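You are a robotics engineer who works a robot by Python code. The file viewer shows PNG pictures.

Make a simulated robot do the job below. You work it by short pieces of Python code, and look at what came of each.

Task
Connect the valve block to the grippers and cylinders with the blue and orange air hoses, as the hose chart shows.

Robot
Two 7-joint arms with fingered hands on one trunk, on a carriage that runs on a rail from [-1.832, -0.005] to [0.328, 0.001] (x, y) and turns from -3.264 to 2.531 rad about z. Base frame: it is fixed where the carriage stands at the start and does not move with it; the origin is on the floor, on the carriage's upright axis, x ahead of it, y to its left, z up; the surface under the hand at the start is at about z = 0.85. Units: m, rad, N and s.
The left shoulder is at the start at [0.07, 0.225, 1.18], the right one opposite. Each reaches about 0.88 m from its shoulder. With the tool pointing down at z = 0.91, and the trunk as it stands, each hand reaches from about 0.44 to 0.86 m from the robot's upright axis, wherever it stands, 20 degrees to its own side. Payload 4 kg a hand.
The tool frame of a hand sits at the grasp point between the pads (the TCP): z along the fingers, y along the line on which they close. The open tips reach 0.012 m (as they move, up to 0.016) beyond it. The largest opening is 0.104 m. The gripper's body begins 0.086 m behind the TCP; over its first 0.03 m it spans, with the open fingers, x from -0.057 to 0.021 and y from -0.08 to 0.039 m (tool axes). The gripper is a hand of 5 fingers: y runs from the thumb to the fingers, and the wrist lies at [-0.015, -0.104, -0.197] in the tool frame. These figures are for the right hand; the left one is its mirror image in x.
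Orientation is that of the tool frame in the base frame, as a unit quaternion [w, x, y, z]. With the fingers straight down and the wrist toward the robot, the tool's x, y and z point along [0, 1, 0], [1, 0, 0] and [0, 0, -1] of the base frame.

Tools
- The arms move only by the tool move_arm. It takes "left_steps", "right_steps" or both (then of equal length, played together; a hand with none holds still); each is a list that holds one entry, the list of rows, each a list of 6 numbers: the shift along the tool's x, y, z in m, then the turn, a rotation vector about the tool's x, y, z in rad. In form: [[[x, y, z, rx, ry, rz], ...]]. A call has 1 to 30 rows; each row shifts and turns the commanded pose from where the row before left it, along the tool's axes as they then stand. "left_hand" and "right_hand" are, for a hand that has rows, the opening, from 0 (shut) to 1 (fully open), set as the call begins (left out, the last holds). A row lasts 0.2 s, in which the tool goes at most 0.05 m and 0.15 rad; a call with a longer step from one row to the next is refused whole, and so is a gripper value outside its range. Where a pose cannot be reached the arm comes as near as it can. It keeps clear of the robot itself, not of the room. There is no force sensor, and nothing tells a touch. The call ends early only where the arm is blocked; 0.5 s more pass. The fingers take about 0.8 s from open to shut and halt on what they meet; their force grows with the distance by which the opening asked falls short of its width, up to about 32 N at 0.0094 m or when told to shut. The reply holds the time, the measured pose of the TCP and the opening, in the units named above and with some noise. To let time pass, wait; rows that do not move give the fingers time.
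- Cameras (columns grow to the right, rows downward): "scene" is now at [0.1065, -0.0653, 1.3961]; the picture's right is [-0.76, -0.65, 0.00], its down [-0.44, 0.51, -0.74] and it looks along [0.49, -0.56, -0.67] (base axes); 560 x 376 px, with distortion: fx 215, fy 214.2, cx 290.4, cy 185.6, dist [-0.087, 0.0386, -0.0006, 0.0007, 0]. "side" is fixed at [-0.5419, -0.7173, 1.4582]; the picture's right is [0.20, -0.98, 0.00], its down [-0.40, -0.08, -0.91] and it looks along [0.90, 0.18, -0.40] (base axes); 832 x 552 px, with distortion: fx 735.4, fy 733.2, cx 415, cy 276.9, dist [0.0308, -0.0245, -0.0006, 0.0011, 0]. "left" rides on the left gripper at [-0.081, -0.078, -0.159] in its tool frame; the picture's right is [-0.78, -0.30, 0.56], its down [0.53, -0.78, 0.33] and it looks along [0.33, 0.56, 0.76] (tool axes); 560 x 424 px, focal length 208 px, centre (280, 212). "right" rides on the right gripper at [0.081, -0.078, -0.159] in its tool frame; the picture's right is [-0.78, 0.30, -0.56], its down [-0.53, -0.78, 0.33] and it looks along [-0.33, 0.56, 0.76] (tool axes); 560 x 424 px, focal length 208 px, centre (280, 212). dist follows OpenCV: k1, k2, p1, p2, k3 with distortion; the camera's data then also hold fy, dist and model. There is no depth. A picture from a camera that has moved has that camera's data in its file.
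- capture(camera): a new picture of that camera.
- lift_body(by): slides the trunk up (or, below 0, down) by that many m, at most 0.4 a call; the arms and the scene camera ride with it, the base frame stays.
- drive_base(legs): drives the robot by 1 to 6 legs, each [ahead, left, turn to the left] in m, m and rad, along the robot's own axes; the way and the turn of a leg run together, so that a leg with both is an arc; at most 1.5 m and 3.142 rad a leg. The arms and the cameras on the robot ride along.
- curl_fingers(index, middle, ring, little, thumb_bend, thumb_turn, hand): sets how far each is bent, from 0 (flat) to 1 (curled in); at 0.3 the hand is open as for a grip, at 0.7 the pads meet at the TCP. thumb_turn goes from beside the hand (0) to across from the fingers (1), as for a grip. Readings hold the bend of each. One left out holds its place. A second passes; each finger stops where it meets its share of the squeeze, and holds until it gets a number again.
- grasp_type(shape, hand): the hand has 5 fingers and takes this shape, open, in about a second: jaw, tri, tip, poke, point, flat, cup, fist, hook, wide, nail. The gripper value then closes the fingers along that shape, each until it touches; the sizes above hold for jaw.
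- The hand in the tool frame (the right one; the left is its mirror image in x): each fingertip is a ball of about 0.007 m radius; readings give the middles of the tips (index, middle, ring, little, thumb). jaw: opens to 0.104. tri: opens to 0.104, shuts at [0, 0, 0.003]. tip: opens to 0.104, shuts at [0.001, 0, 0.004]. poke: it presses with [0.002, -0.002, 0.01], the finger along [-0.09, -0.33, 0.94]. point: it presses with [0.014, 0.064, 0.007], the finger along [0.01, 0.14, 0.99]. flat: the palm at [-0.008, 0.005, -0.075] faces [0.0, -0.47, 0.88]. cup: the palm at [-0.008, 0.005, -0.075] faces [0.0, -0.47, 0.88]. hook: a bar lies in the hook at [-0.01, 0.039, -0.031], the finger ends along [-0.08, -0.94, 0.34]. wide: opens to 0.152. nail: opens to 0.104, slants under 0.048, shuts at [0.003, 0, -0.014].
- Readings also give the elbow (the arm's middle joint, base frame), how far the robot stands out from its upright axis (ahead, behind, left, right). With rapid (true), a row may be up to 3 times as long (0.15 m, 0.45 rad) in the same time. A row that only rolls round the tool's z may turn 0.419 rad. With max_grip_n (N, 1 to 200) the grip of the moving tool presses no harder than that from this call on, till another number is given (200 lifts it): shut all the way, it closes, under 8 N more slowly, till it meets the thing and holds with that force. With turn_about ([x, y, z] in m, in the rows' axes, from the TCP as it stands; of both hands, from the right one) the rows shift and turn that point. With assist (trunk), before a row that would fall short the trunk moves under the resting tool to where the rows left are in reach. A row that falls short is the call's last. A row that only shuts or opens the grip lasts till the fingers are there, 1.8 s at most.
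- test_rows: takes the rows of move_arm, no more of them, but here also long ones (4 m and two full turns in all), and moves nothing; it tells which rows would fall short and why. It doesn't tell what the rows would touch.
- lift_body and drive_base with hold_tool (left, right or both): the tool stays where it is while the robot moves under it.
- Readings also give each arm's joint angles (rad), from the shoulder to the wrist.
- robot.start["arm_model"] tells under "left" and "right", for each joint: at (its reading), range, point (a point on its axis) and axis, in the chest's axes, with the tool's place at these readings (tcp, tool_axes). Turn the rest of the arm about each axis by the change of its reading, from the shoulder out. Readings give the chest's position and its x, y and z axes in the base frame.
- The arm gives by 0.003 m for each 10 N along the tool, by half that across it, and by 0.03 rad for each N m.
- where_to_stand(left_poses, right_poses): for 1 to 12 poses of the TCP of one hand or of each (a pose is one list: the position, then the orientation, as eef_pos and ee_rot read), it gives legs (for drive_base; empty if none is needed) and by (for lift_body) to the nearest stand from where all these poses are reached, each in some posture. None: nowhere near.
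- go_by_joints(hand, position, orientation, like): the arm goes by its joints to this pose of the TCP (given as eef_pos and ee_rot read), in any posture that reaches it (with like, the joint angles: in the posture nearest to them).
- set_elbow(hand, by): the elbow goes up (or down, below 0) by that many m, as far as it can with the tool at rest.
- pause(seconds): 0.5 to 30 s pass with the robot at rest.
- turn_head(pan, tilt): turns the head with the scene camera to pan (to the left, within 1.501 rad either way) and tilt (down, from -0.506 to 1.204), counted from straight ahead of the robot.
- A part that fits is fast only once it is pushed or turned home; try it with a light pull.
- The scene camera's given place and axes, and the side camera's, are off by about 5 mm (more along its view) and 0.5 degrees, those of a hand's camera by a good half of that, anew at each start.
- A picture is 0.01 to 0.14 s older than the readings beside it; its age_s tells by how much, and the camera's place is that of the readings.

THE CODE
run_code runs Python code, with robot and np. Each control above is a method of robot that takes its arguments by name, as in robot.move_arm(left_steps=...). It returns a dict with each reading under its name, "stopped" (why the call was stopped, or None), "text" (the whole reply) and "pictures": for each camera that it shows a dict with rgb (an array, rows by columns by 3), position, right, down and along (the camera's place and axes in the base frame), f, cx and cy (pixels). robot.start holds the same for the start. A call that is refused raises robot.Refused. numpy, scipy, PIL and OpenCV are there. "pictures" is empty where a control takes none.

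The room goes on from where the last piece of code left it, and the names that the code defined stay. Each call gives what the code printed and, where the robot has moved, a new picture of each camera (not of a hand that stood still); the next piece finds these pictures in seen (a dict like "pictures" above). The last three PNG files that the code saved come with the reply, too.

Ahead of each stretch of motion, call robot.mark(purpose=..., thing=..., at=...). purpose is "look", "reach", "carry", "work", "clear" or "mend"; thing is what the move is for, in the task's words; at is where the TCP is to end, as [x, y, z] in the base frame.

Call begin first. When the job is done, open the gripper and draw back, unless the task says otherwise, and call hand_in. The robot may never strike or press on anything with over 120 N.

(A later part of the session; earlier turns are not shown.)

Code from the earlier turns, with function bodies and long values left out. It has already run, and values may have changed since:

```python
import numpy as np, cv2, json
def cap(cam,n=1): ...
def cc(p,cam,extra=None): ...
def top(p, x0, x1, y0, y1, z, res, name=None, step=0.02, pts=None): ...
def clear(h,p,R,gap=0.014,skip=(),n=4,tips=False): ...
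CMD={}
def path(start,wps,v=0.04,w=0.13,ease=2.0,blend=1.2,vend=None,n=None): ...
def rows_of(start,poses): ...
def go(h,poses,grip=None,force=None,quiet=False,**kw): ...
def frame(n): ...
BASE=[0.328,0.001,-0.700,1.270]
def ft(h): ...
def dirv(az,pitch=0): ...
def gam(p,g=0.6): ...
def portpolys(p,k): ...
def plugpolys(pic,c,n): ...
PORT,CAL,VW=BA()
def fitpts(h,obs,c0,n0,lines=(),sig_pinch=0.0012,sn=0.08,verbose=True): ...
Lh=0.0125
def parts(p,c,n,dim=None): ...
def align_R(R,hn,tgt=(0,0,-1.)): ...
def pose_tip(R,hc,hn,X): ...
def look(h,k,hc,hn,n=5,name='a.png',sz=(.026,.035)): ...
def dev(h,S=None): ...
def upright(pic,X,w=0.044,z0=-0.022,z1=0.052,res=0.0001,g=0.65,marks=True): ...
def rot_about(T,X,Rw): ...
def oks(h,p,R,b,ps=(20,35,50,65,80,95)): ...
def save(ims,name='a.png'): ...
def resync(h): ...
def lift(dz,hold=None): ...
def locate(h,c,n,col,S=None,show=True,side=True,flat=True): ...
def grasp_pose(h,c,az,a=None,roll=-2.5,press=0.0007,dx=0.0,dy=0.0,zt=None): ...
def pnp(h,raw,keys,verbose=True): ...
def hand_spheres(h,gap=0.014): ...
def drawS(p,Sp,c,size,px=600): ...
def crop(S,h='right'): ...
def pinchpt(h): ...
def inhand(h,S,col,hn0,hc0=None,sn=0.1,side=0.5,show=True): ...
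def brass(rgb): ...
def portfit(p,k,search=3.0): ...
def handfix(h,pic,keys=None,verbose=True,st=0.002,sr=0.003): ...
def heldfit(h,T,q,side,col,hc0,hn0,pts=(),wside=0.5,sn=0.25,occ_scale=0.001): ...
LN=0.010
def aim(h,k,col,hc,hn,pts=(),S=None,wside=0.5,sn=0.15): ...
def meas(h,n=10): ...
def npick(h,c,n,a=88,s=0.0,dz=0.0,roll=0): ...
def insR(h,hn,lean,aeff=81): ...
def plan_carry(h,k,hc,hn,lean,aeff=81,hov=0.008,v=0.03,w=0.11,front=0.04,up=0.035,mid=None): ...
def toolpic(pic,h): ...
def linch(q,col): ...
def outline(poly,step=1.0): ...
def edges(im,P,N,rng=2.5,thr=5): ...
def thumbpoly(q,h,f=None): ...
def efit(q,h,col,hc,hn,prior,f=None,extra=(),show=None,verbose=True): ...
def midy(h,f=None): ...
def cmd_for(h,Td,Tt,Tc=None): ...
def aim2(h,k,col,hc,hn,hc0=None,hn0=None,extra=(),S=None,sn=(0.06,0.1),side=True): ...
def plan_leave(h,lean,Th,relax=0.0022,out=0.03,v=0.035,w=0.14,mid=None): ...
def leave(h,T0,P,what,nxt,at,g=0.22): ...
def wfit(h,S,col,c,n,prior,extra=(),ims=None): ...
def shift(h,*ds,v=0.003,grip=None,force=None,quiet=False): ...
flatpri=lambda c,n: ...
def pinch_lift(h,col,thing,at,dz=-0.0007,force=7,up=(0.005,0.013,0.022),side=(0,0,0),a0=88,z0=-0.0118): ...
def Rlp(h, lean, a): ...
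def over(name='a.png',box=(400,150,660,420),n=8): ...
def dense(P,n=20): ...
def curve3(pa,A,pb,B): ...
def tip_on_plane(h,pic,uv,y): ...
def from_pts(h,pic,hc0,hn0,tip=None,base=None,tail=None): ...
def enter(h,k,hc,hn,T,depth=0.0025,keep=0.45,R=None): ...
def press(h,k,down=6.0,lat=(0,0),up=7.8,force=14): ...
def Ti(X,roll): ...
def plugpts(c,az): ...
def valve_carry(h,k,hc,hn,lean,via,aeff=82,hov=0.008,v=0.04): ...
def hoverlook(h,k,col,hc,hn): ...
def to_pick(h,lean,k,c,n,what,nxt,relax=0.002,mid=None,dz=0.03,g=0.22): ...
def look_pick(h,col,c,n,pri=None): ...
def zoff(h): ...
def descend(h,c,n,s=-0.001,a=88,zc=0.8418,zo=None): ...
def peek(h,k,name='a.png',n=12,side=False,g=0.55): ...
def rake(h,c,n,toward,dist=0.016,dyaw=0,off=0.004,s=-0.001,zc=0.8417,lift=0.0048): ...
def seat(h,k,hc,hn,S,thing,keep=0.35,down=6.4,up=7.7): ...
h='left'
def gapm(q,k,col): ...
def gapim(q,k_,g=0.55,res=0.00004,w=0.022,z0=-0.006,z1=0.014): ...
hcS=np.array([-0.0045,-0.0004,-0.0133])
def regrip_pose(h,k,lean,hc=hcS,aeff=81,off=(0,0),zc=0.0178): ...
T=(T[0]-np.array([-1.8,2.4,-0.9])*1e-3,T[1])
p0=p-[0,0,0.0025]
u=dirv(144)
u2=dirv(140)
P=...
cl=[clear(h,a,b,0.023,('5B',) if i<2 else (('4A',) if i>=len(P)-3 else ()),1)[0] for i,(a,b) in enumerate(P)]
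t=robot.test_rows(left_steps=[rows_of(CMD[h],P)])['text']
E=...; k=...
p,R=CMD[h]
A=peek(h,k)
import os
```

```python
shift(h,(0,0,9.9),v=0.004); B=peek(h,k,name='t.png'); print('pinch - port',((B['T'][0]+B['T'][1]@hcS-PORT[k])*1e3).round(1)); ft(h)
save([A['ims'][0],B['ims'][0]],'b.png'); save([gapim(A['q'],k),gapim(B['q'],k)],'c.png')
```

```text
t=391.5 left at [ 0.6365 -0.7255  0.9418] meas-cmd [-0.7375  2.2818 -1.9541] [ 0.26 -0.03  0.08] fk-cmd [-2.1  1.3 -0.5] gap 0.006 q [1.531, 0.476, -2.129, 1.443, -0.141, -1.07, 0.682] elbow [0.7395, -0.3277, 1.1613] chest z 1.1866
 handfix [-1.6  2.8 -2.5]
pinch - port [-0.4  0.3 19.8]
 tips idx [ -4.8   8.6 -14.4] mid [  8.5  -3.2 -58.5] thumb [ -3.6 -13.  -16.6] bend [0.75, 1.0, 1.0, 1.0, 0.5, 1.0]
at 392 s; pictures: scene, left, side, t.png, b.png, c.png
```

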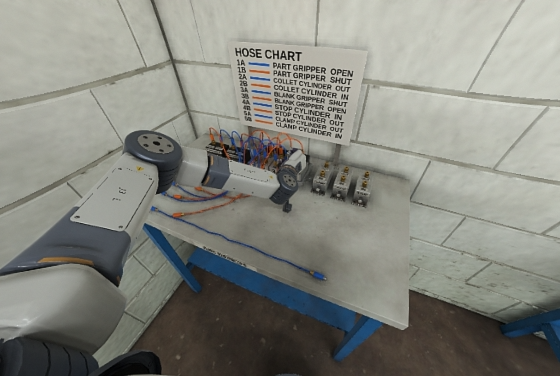

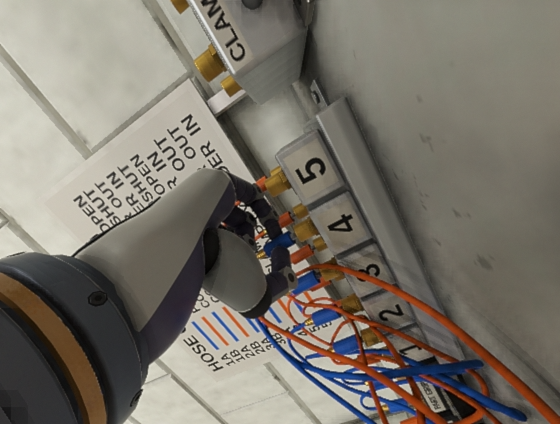

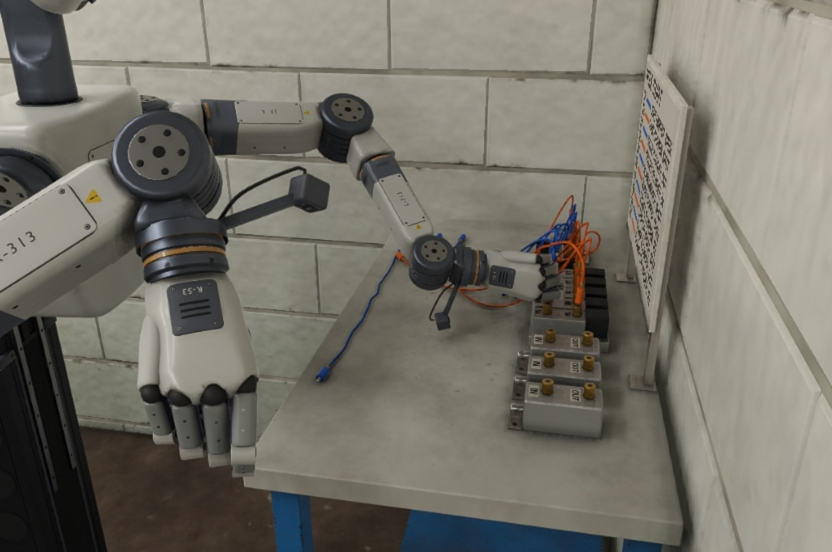

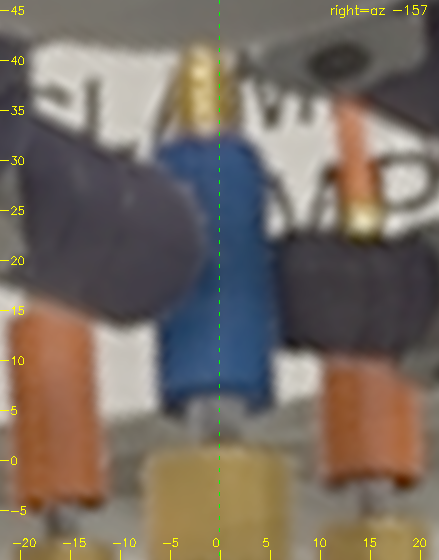

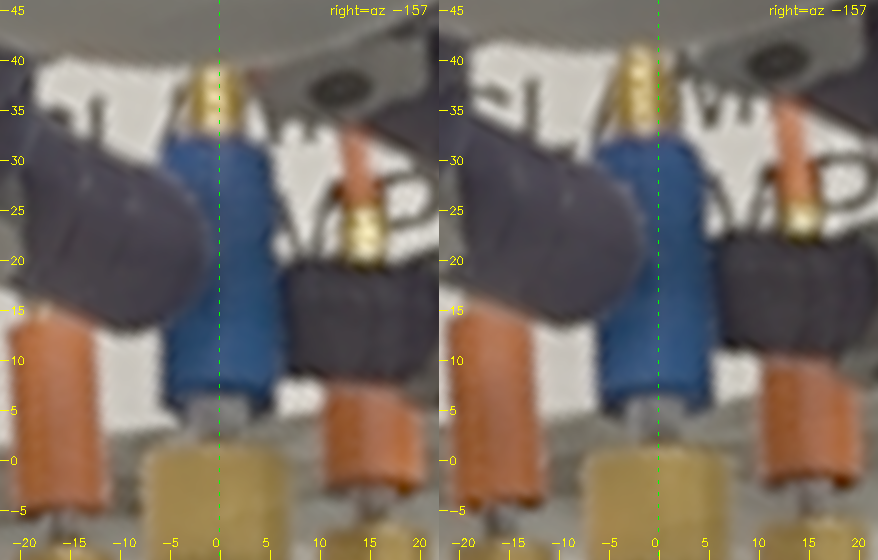

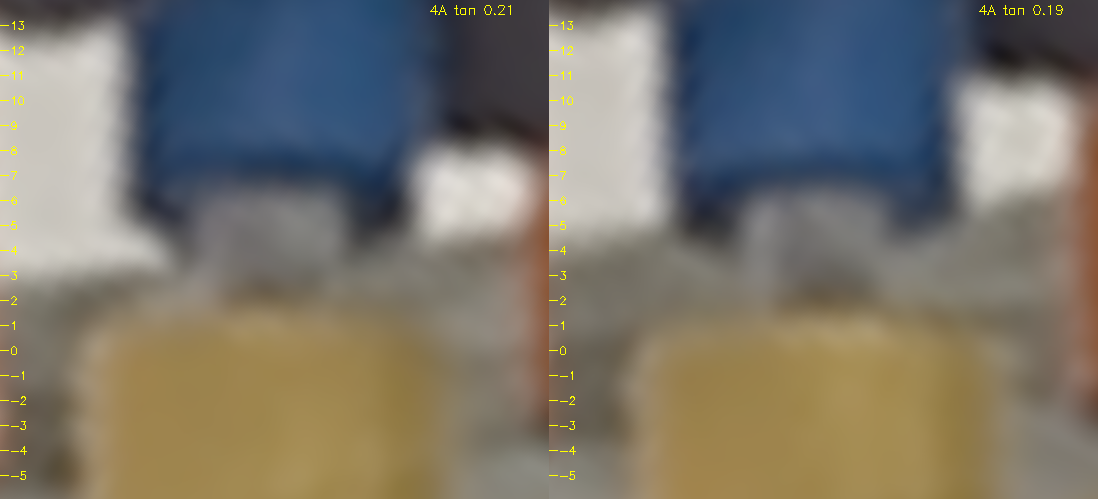

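```python
shift(h,(0,0,0.8),v=0.002); B2=peek(h,k,name='t.png'); print('pinch - port',((B2['T'][0]+B2['T'][1]@hcS-PORT[k])*1e3).round(1))
save([gapim(B['q'],k),gapim(B2['q'],k)],'c.png'); save([gapim(B2['q'],k_,w=0.02) for k_ in ('4B','3B','5B','3A')],'b.png')
```

```text
t=392.4 left at [ 0.6346 -0.7271  0.9464] meas-cmd [-2.6375  0.6818  1.8459] [-0.06 -0.18  0.04] fk-cmd [-3.   0.3  1.4] gap 0.0061 q [1.534, 0.476, -2.126, 1.442, -0.14, -1.07, 0.679] elbow [0.7396, -0.3262, 1.1656] chest z 1.1855
 handfix [-2.1  1.7  1.5]
pinch - port [-0.9 -0.8 24.6]
at 392 s; pictures: scene, left, side, t.png, c.png, b.png
```

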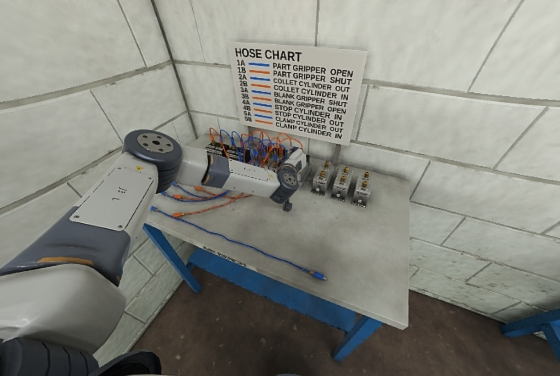

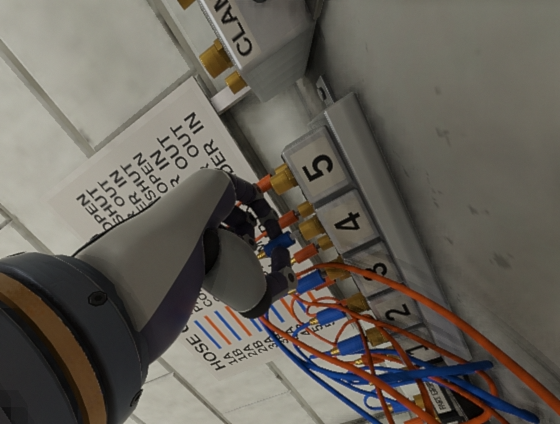

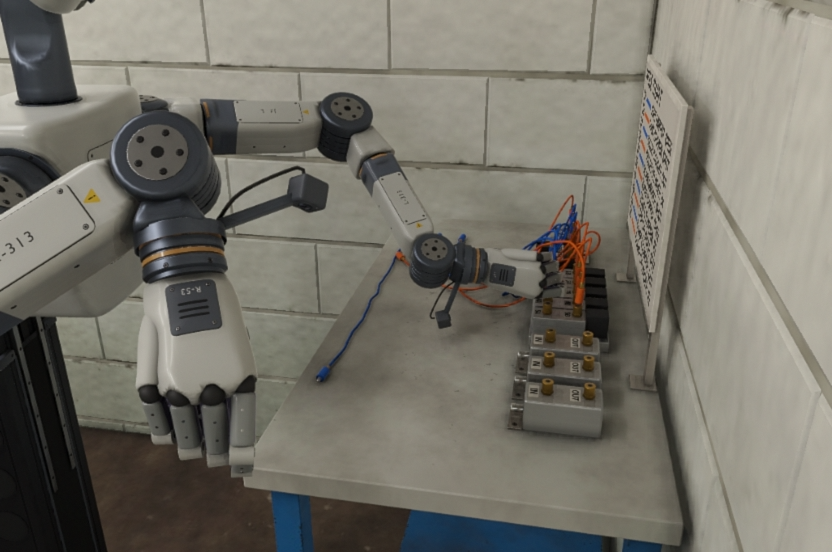

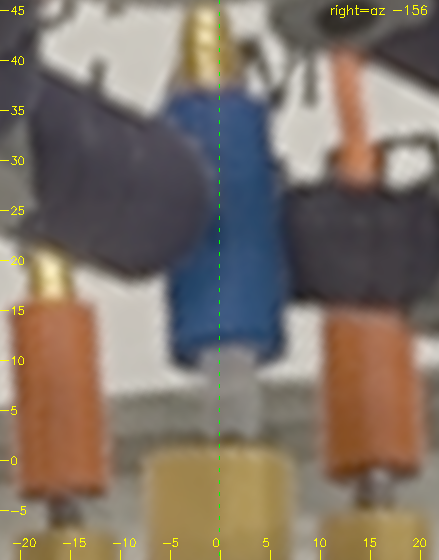

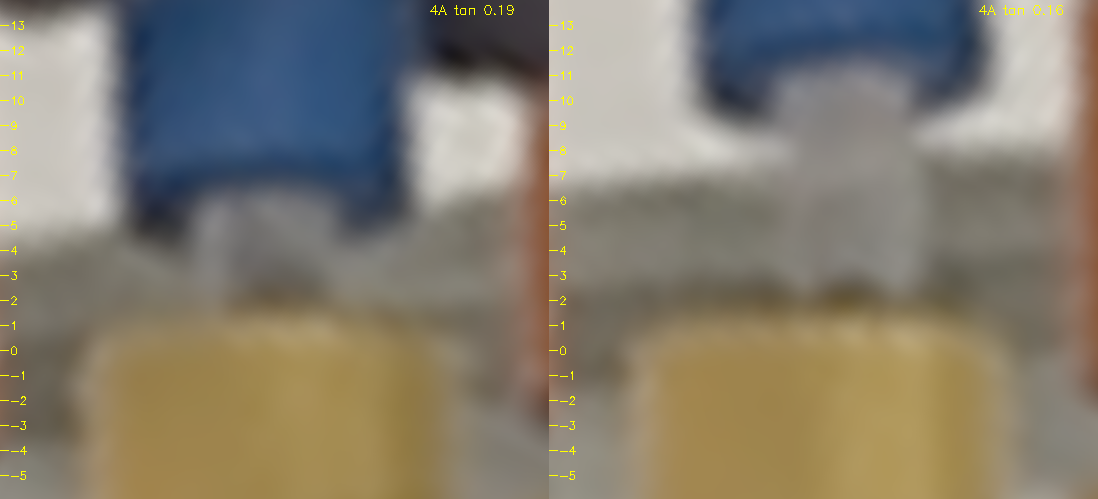

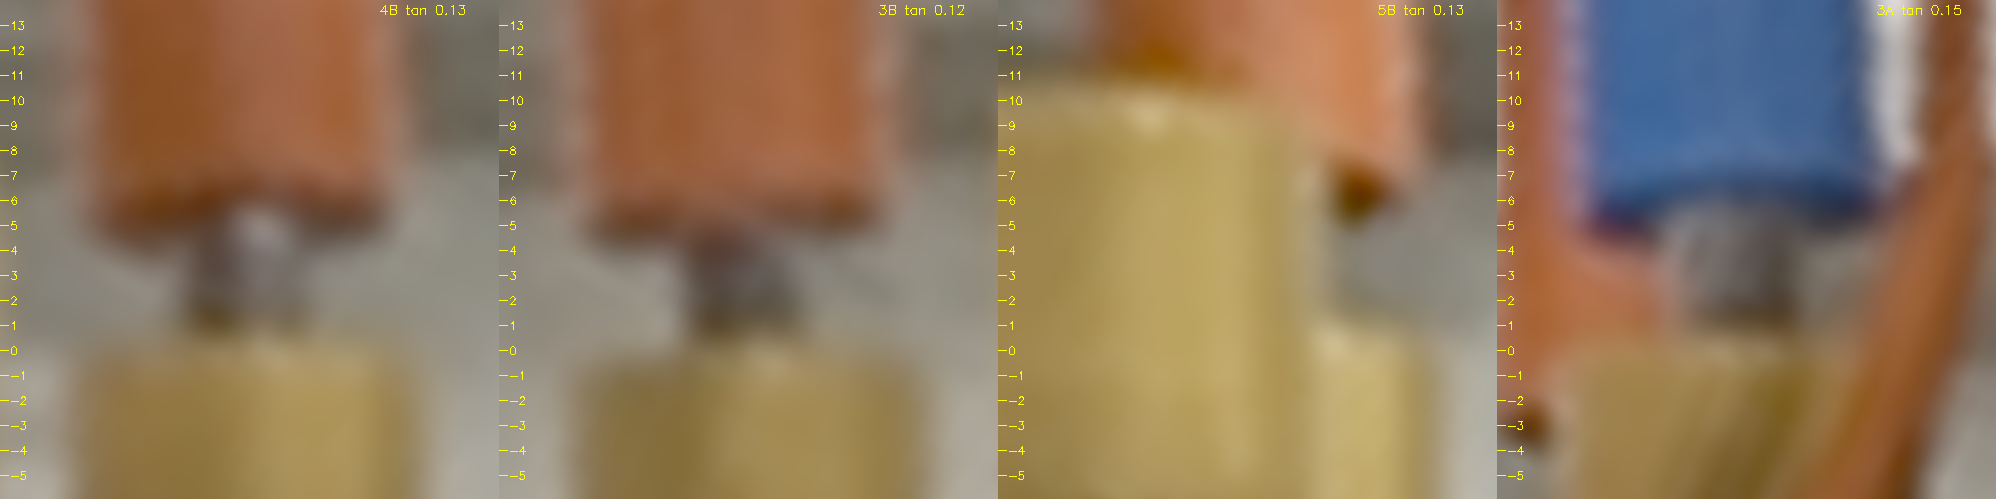

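```python
robot.mark(purpose='mend',thing='blue hose plug pulled free of valve port 4A',at=[float(x) for x in (CMD[h][0]+[0,0,0.005]).round(3)])
shift(h,(0,0,5.0),v=0.004); ft(h); S=hoverlook(h,k,'b',hcS,np.array([-1,0,0.05]))
```

```text
t=393.7 left at [ 0.6353 -0.7257  0.9504] meas-cmd [-1.9375  2.0818  0.8459] [0.11 0.02 0.09] fk-cmd [-2.8  0.1  1.1] gap 0.0062 q [1.543, 0.482, -2.122, 1.452, -0.133, -1.068, 0.67] elbow [0.7414, -0.325, 1.1649] chest z 1.1854
 tips idx [ -5.3   7.9 -14.6] mid [  8.5  -3.2 -58.5] thumb [ -5.3 -13.1 -16.2] bend [0.75, 1.0, 1.0, 1.0, 0.5, 1.0]
handfix [-1.7  2.1 -0.3] [-0.16  0.06  0.01] [('4A', [1.1, -0.8]), ('5A', [0.8, -0.5]), ('2B', [-0.5, 0.3]), ('3B', [-0.3, 0.2]), ('4B', [-0.2, 0.0]), ('5B', [0.3, 0.4]), ('C1i', [-0.5, -0.2]), ('C1o', [-0.2, 0.3])]
 in hand mm [ -4.9  -0.4 -10.2] n [-0.999 -0.013  0.03 ] a 88.3 tip [-27.4  -0.7  -9.6] fat [-0.56 -0.82] pts 43 4 rms 0.19
 fit tip px [300.5 231.6]
at 394 s; pictures: scene, left, side, a.png
```

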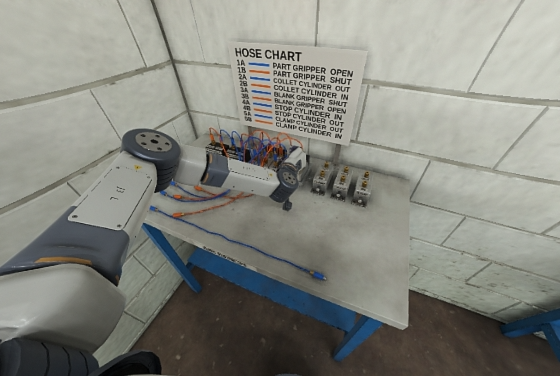

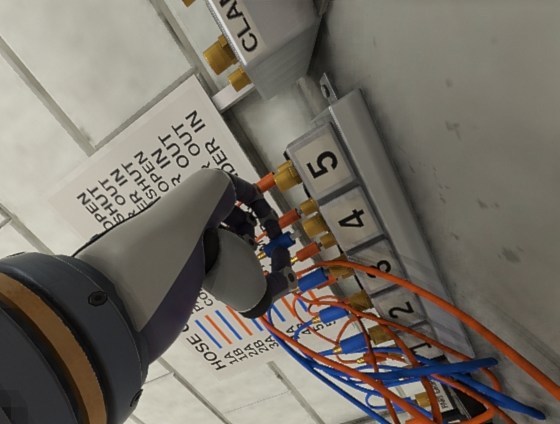

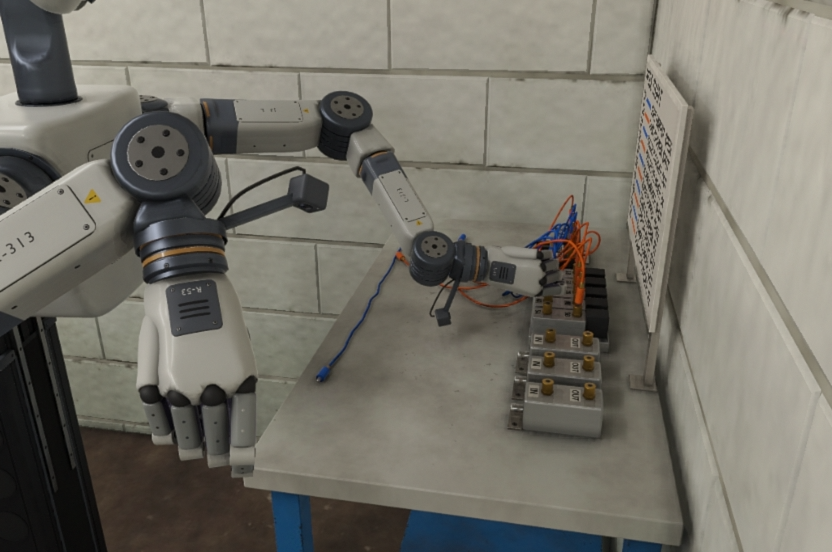

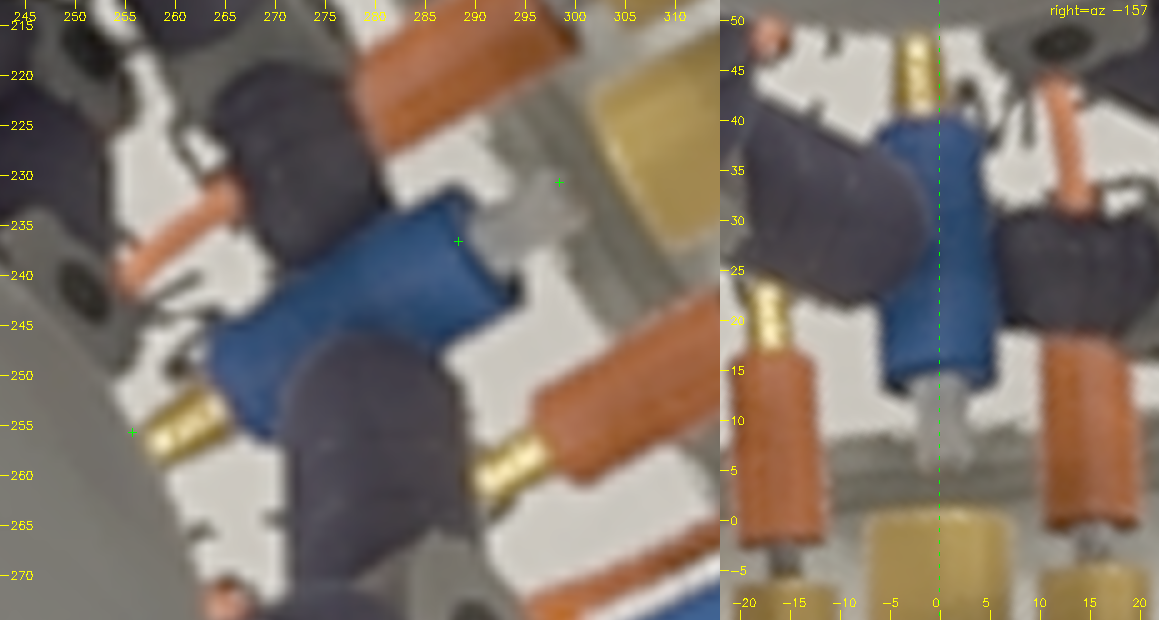

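```python
hc2,hn2=from_pts(h,S[h],np.array([-0.0045,-0.0014,-0.012]),np.array([-1,0,0.1]),(299.5,231.7),(290.5,237.0),(258,256.8))
T=S['T']; print('tip-port',((T[0]+T[1]@(hc2+hn2*(Lh+LN))-PORT[k])*1e3).round(1),'centre-port',((T[0]+T[1]@hc2-PORT[k])*1e3).round(1))
robot.mark(purpose='work',thing='blue hose plug into valve port 4A',at=[float(x) for x in (CMD[h][0]+[0.0003,0.0008,-0.0155]).round(3)])
shift(h,(0.3,0.8,-2.5),(0.3,0.8,-7.8),v=0.003); E=peek(h,k,name='t.png')
if E['d'][2]<2.4:
    shift(h,(0,0,-7.7),v=0.0025); A=peek(h,k,name='t.png')
    shift(h,(0,0,8.5),v=0.004); B=peek(h,k,name='t.png')
    save([E['ims'][0],A['ims'][0],B['ims'][0]],'b.png'); save([gapim(X['q'],k) for X in (E,A,B)],'c.png')
```

```text
in hand [ -5.1  -1.4 -12. ] [-1.    -0.     0.016] a 89.1 len err mm -0.1
tip-port [-1.4  1.6  4.7] centre-port [ 1.  -0.4 27. ]
t=394.8 left at [ 0.6368 -0.7254  0.9426] meas-cmd [-0.7375  1.5818  0.8459] [0.02 0.05 0.02] fk-cmd [-2.2  1.1  0.7] gap 0.0062 q [1.525, 0.48, -2.122, 1.442, -0.148, -1.07, 0.681] elbow [0.7411, -0.3279, 1.1619] chest z 1.1855
 handfix [-1.6  2.4  0.7]
t=396.0 left at [ 0.6345 -0.7268  0.9406] meas-cmd [-3.0375  0.1818  6.5459] [-0.18 -0.04  0.03] fk-cmd [-3.3  1.   5.6] gap 0.0062 q [1.513, 0.476, -2.119, 1.431, -0.161, -1.068, 0.688] elbow [0.7435, -0.3247, 1.1578] chest z 1.186
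 handfix [-2.   2.2  5.4]
t=397.1 left at [ 0.6355 -0.7245  0.9407] meas-cmd [-2.0375  2.4818 -1.8541] [0.4  0.09 0.15] fk-cmd [-2.1  1.7 -1.4] gap 0.0062 q [1.52, 0.483, -2.115, 1.445, -0.15, -1.07, 0.675] elbow [0.7435, -0.3262, 1.1585] chest z 1.1856
 handfix [-1.6  3.2 -2.6]
at 397 s; pictures: scene, left, side, t.png, b.png, c.png
```

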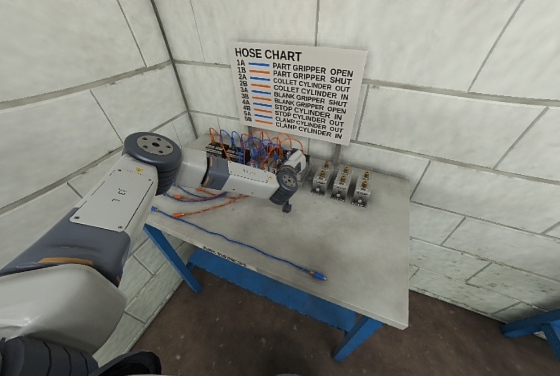

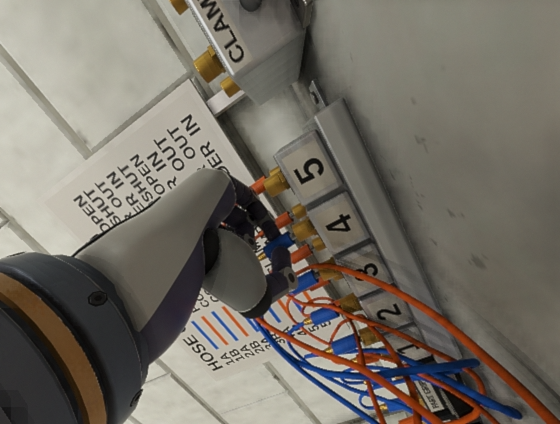

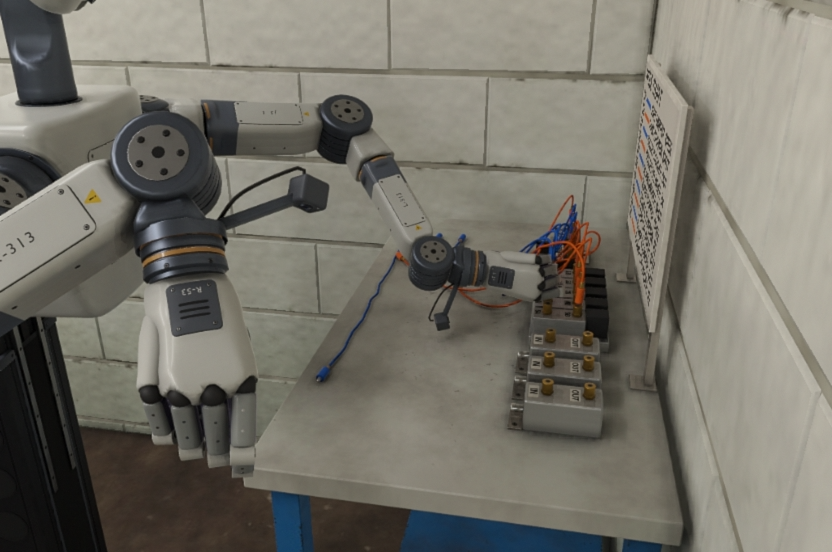

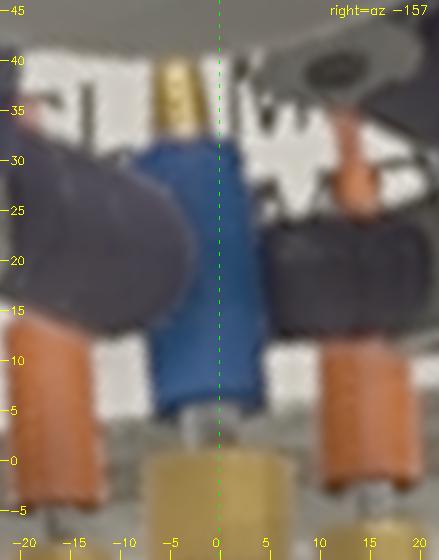

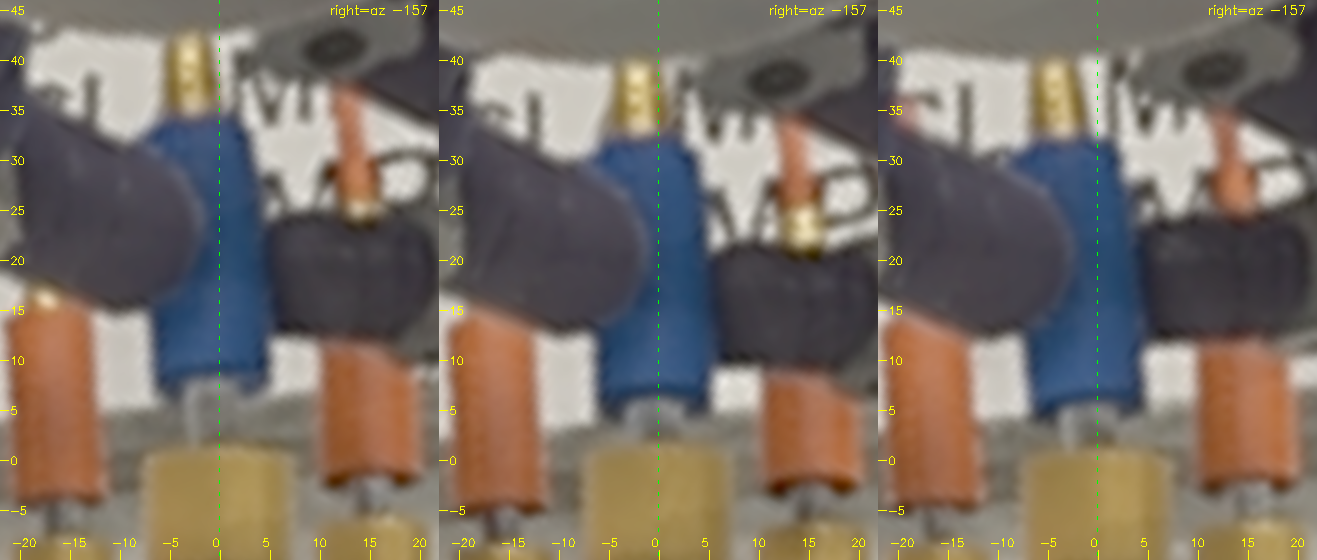

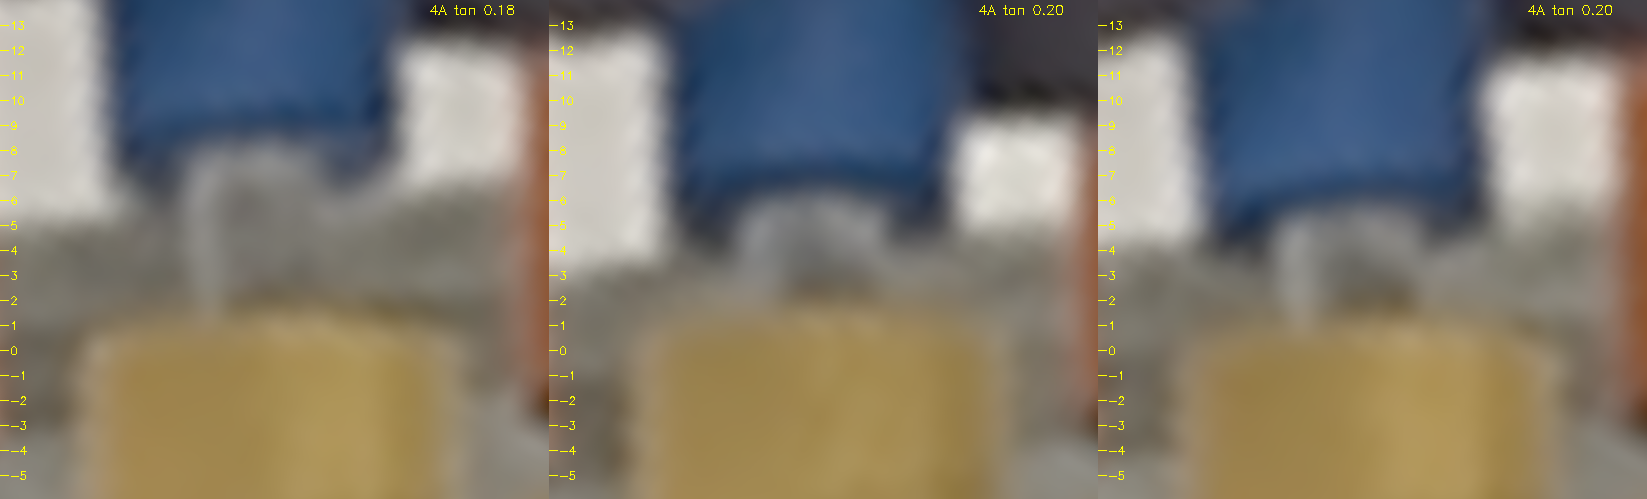

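```python
c=np.array([0.3955,-0.384,0.8543]); n=dirv(177)
if to_pick(h,140,'4A',c,n,'blue hose plug in valve port 4A','blue hose plug for valve port 5A',relax=0.0023):
    c1,n1,S=look_pick(h,'b',c,n); print(c1,n1)
```

```text
17 [((0.0116, '5A', 'index'), 0), ((0.0166, '5A', 'index'), 1)] every row is in reach
left fingertips at the last pose, as now bent (base frame): [[0.392, -0.391, 0.884], [0.407, -0.38
t=402.9 left at [ 0.3957 -0.3838  0.8688] meas-cmd [-2.0734  0.8198 -1.2109] [ 0.06 -0.05 -0.1 ] fk-cmd [-2.5  1.6 -1. ] gap 0.0232 q [1.152, 0.506, -1.641, 2.318, 0.469, -1.62, 1.606] elbow [0.7427, -0.296, 1.0605] chest z 1.1844
plug [ 0.3965 -0.3857  0.8543] az 175.7 pitch 0.0
plug [ 0.3965 -0.3857  0.8543] az 175.7 pitch 0.0
[ 0.3965 -0.3857  0.8543] [-0.9972  0.0751  0.0005]
at 403 s; pictures: scene, left, side, a.png
```

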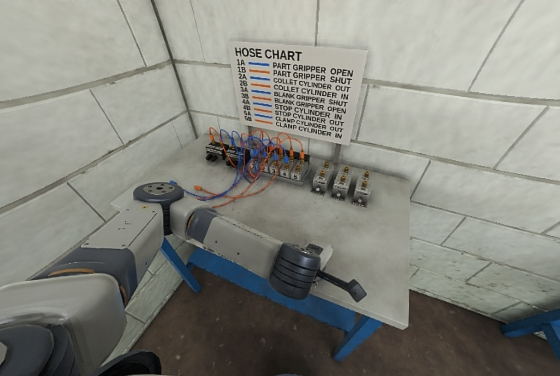

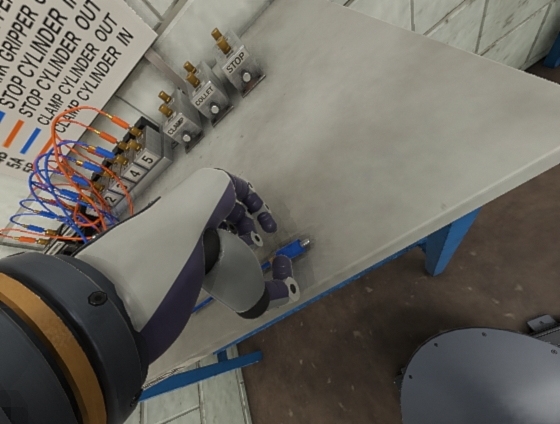

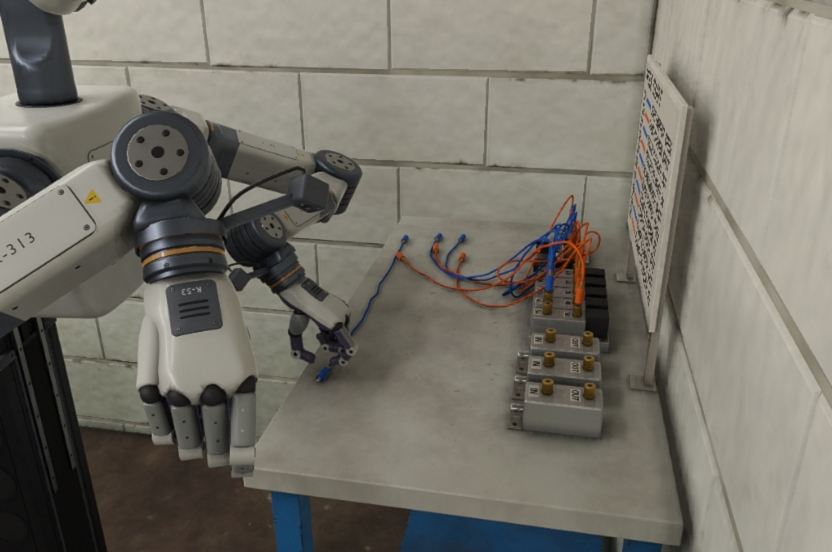

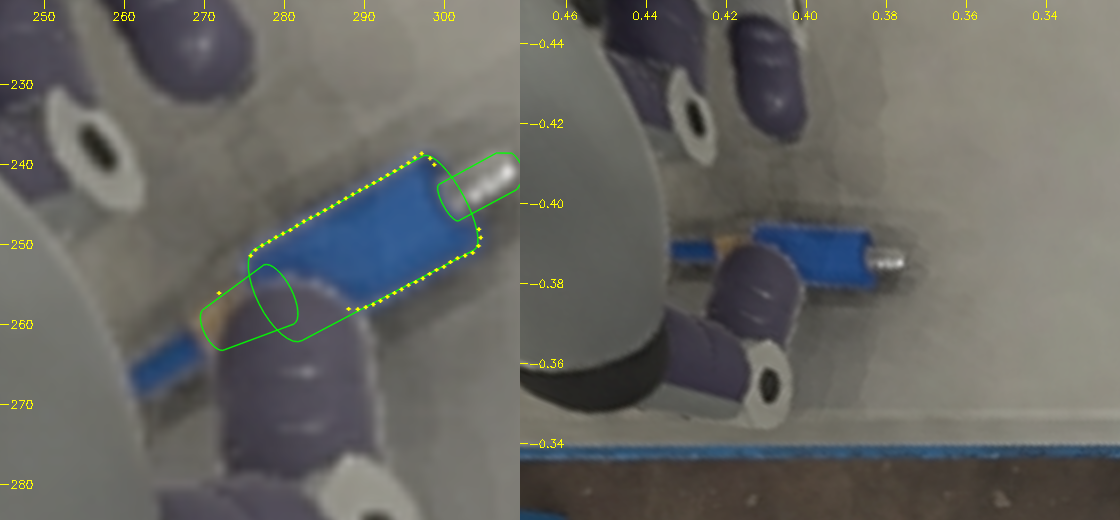

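```python
descend(h,c1,n1)
hc0,hn0,HC,HN=pinch_lift(h,'b','blue hose plug for valve port 5A',PORT['5A']+[0,0,0.025],dz=0,z0=-0.0126)
HC=HC+[-0.0003,-0.0005,-0.0007]; print(HC,HN)
sd=cc(cap('side',10),'side',VW['side']); save([top(gam(sd,.8),0.55,1.10,-0.70,-0.33,0.853,0.0006)],'b.png')
```

```text
t=404.0 left at [ 0.3988 -0.3851  0.843 ] meas-cmd [-0.9519  1.3358  0.427 ] [ 0.03 -0.17  0.06] fk-cmd [-2.4  0.6  0.7] gap 0.0233 q [1.112, 0.525, -1.681, 2.278, 0.401, -1.548, 1.581] elbow [0.7488, -0.2869, 1.0496] chest z 1.1844
t=405.3 left at [ 0.3992 -0.3849  0.8426] meas-cmd [-0.5519  1.5358  0.027 ] [ 0.03 -0.17  0.06] fk-cmd [-1.7  1.3  0.1] gap 0.0092 q [1.11, 0.527, -1.681, 2.279, 0.401, -1.548, 1.581] elbow [0.7469, -0.2906, 1.0485] chest z 1.1844
 tips idx [ -3.5   9.5 -14.3] mid [  8.4  -4.2 -51.9] thumb [ -3.2 -13.1 -16.2] bend [0.75, 0.96, 0.98, 0.99, 0.5, 1.0]
 in hand mm [ -5.8  -0.3 -13.3] n [-0.999  0.     0.036] a 87.9 tip [-28.3  -0.3 -12.5] fat [-0.13  0.2 ] pts 49 7 rms 0.14
t=406.3 left at [ 0.3973 -0.384   0.8634] meas-cmd [-2.4519  2.4358 -1.173 ] [ 0.15 -0.17  0.06] fk-cmd [-1.9  2.2  0.5] gap 0.0083 q [1.145, 0.522, -1.653, 2.306, 0.456, -1.581, 1.581] elbow [0.749, -0.2937, 1.0601] chest z 1.188
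 tips idx [ -3.5   9.5 -14.3] mid [  9.   -2.3 -58.3] thumb [ -3.2 -13.1 -16.2] bend [0.75, 1.0, 1.0, 1.0, 0.5, 1.0]
 in hand mm [ -5.7  -0.3 -12.9] n [-1.    -0.002  0.029] a 88.3 tip [-28.2  -0.3 -12.2] fat [-0.19  0.07] pts 49 7 rms 0.09
[-0.006  -0.0008 -0.0136] [-0.9996 -0.0018  0.0292]
at 406 s; pictures: scene, left, side, a.png, b.png
```

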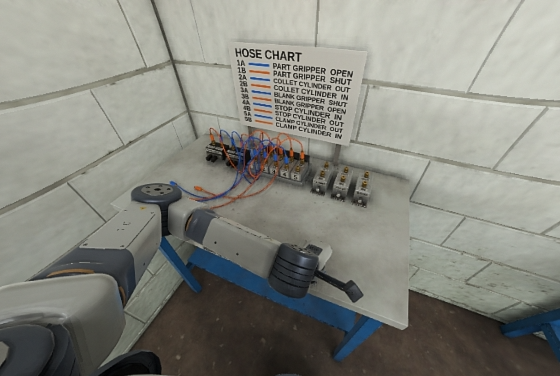

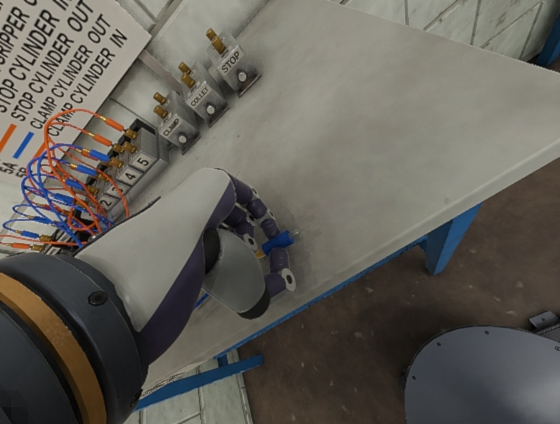

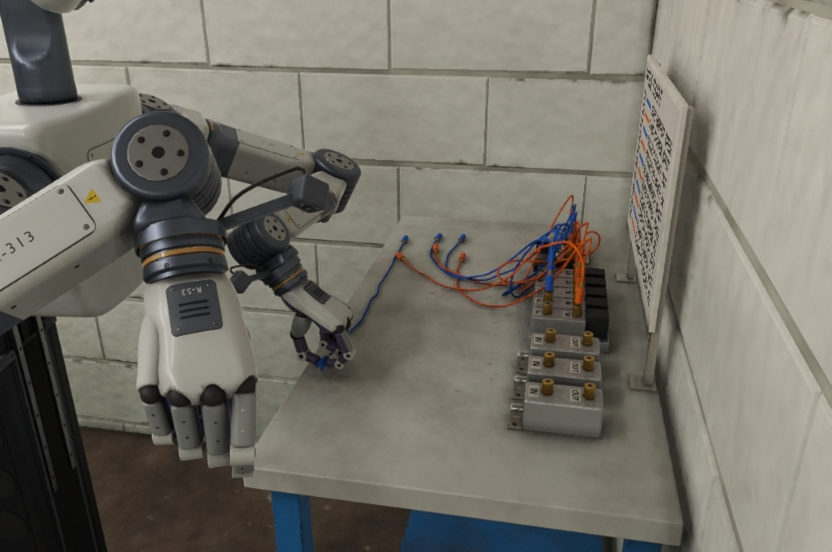

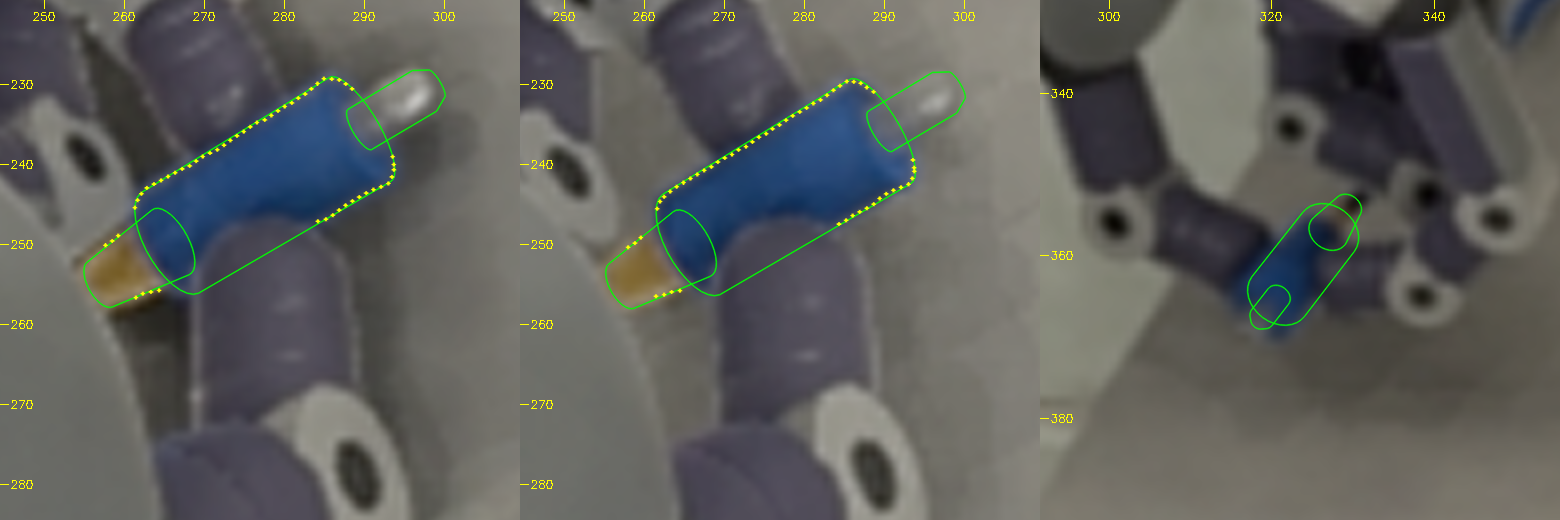

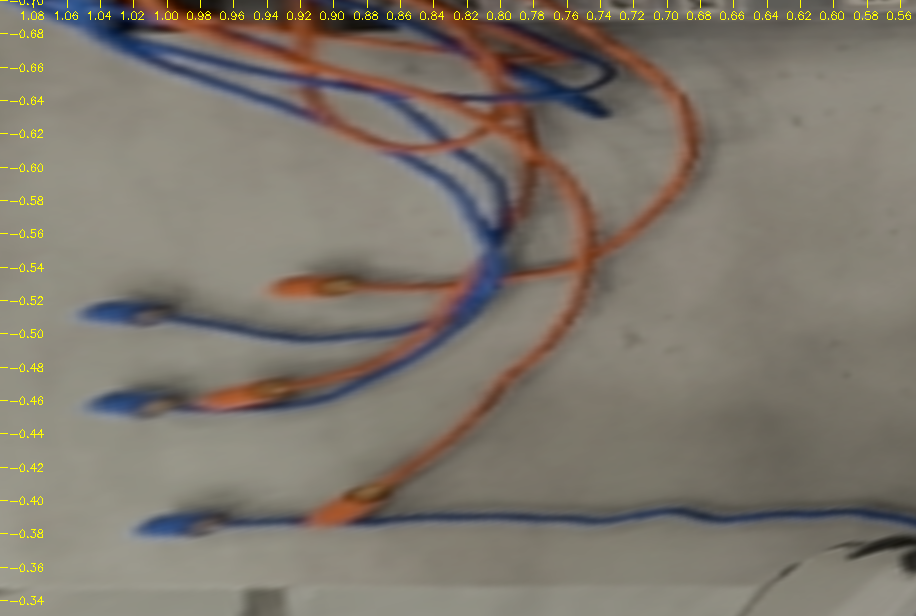

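```python
k='5A'
via=[(np.array([0.445,-0.42,1.04]),Rlp(h,173,14)),(np.array([0.525,-0.46,1.185]),Rlp(h,168,30)),(np.array([0.545,-0.585,1.14]),Rlp(h,156,58))]
for p,R in via: print(len(oks(h,p,R,BASE)),np.linalg.norm(p+R@(HC-HN*0.0225)-[0.968,-0.387,0.854]).round(3))
P=valve_carry(h,k,HC,HN,146,via,aeff=81,v=0.045)
print([np.linalg.norm(p+R@(HC-HN*0.0225)-[0.968,-0.387,0.854]).round(3).item() for p,R in P])
```

```text
2 0.551
2 0.565
6 0.561
seat [(0.0138, 'table', 'cam'), (0.016, '5B', 'index'), (0.0191, '4A', 'thumb'), (0.0241, 'C1i', 'index')]
27 rows; clearance [((0.0185, '5B', 'index'), 26), ((0.0194, '5B', 'index'), 25), ((0.0232, '5B', 'index'), 24)]
every row is in reach
left fingertips at the last pose, as now bent (base frame): [[0.576, -0.725, 0.952], [0.548, -0.692, 0.972], [0.547, -0.687, 0.988], [0.545, -0.685, 1.001], [0.587, -0.705, 0.953]]
[0.55, 0.546, 0.543, 0.544, 0.547, 0.549, 0.55, 0.555, 0.561, 0.562, 0.56, 0.559, 0.559, 0.559, 0.555, 0.549, 0.544, 0.54, 0.537, 0.535, 0.534, 0.534, 0.532, 0.527, 0.522, 0.52, 0.52]
at 406 s; pictures: scene, side
```

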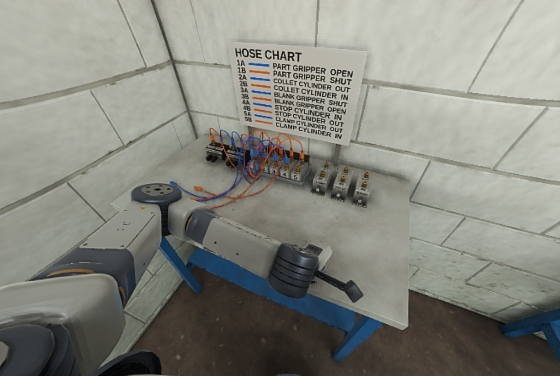

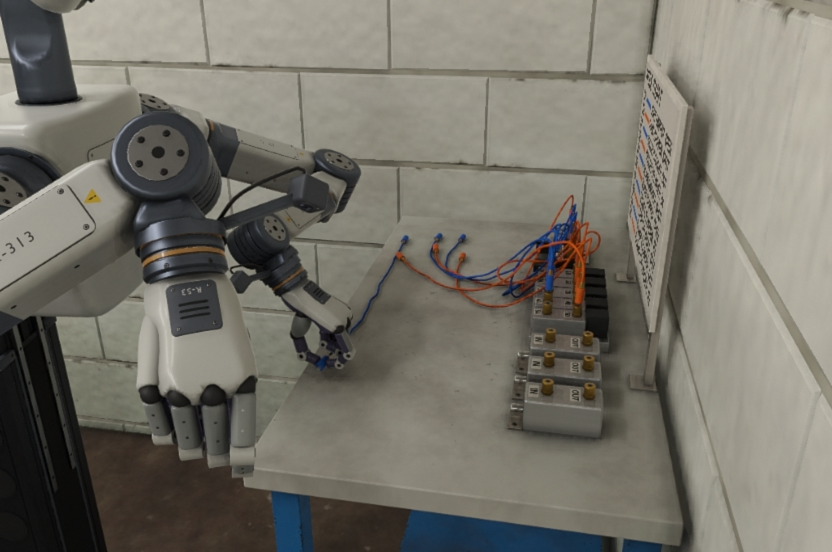

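```python
via=[(np.array([0.45,-0.425,1.03]),Rlp(h,160,14)),(np.array([0.54,-0.465,1.175]),Rlp(h,144,36)),(np.array([0.555,-0.59,1.13]),Rlp(h,145,62))]
print([len(oks(h,p,R,BASE)) for p,R in via])
P=valve_carry(h,k,HC,HN,146,via,aeff=81,v=0.045)
t=robot.test_rows(left_steps=[rows_of(CMD[h],P[:30])])['text']
w=min(clear(h,p,R,0.009,(),1)[0][0] for p,R in P)
if w>0.004 and t.startswith('every'):
    go(h,P,grip=0,force=8); S=hoverlook(h,k,'b',HC,HN)
```

```text
[4, 4, 7]
seat [(0.0138, 'table', 'cam'), (0.016, '5B', 'index'), (0.0191, '4A', 'thumb'), (0.0241, 'C1i', 'index')]
26 rows; clearance [((0.0185, '5B', 'index'), 25), ((0.0194, '5B', 'index'), 24), ((0.0234, '5B', 'index'), 23)]
every row is in reach
left fingertips at the last pose, as now bent (base frame): [[0.576, -0.725, 0.951], [0.548, -0.691, 0.971], [0.546, -0.687, 0.988], [0.545, -0.684, 1.001], [0.587, -0.705, 0.953]]
t=411.8 left at [ 0.5924 -0.7245  0.9533] meas-cmd [-3.0225  1.7124 -0.1083] [ 0.04 -0.14  0.17] fk-cmd [-1.1  1.7 -1.2] gap 0.0079 q [1.41, 0.391, -1.906, 1.398, -0.101, -1.227, 0.489] elbow [0.714, -0.3375, 1.129] chest z 1.186
handfix [-1.9  2.3 -1.5] [-0.11 -0.03  0.06] [('4A', [1.2, -0.9]), ('5A', [0.3, -0.4]), ('2B', [-0.8, 0.4]), ('4B', [-0.2, 0.5]), ('5B', [-0.0, 0.9]), ('C1i', [-0.4, -0.3])]
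 in hand mm [ -5.6  -0.8 -12.7] n [-0.997 -0.001 -0.077] a 94.4 tip [-28.1  -0.8 -14.5] fat [-0.28 -0.82] pts 44 4 rms 0.34
 fit tip px [298.3 229.7]
at 412 s; pictures: scene, left, side, a.png
```

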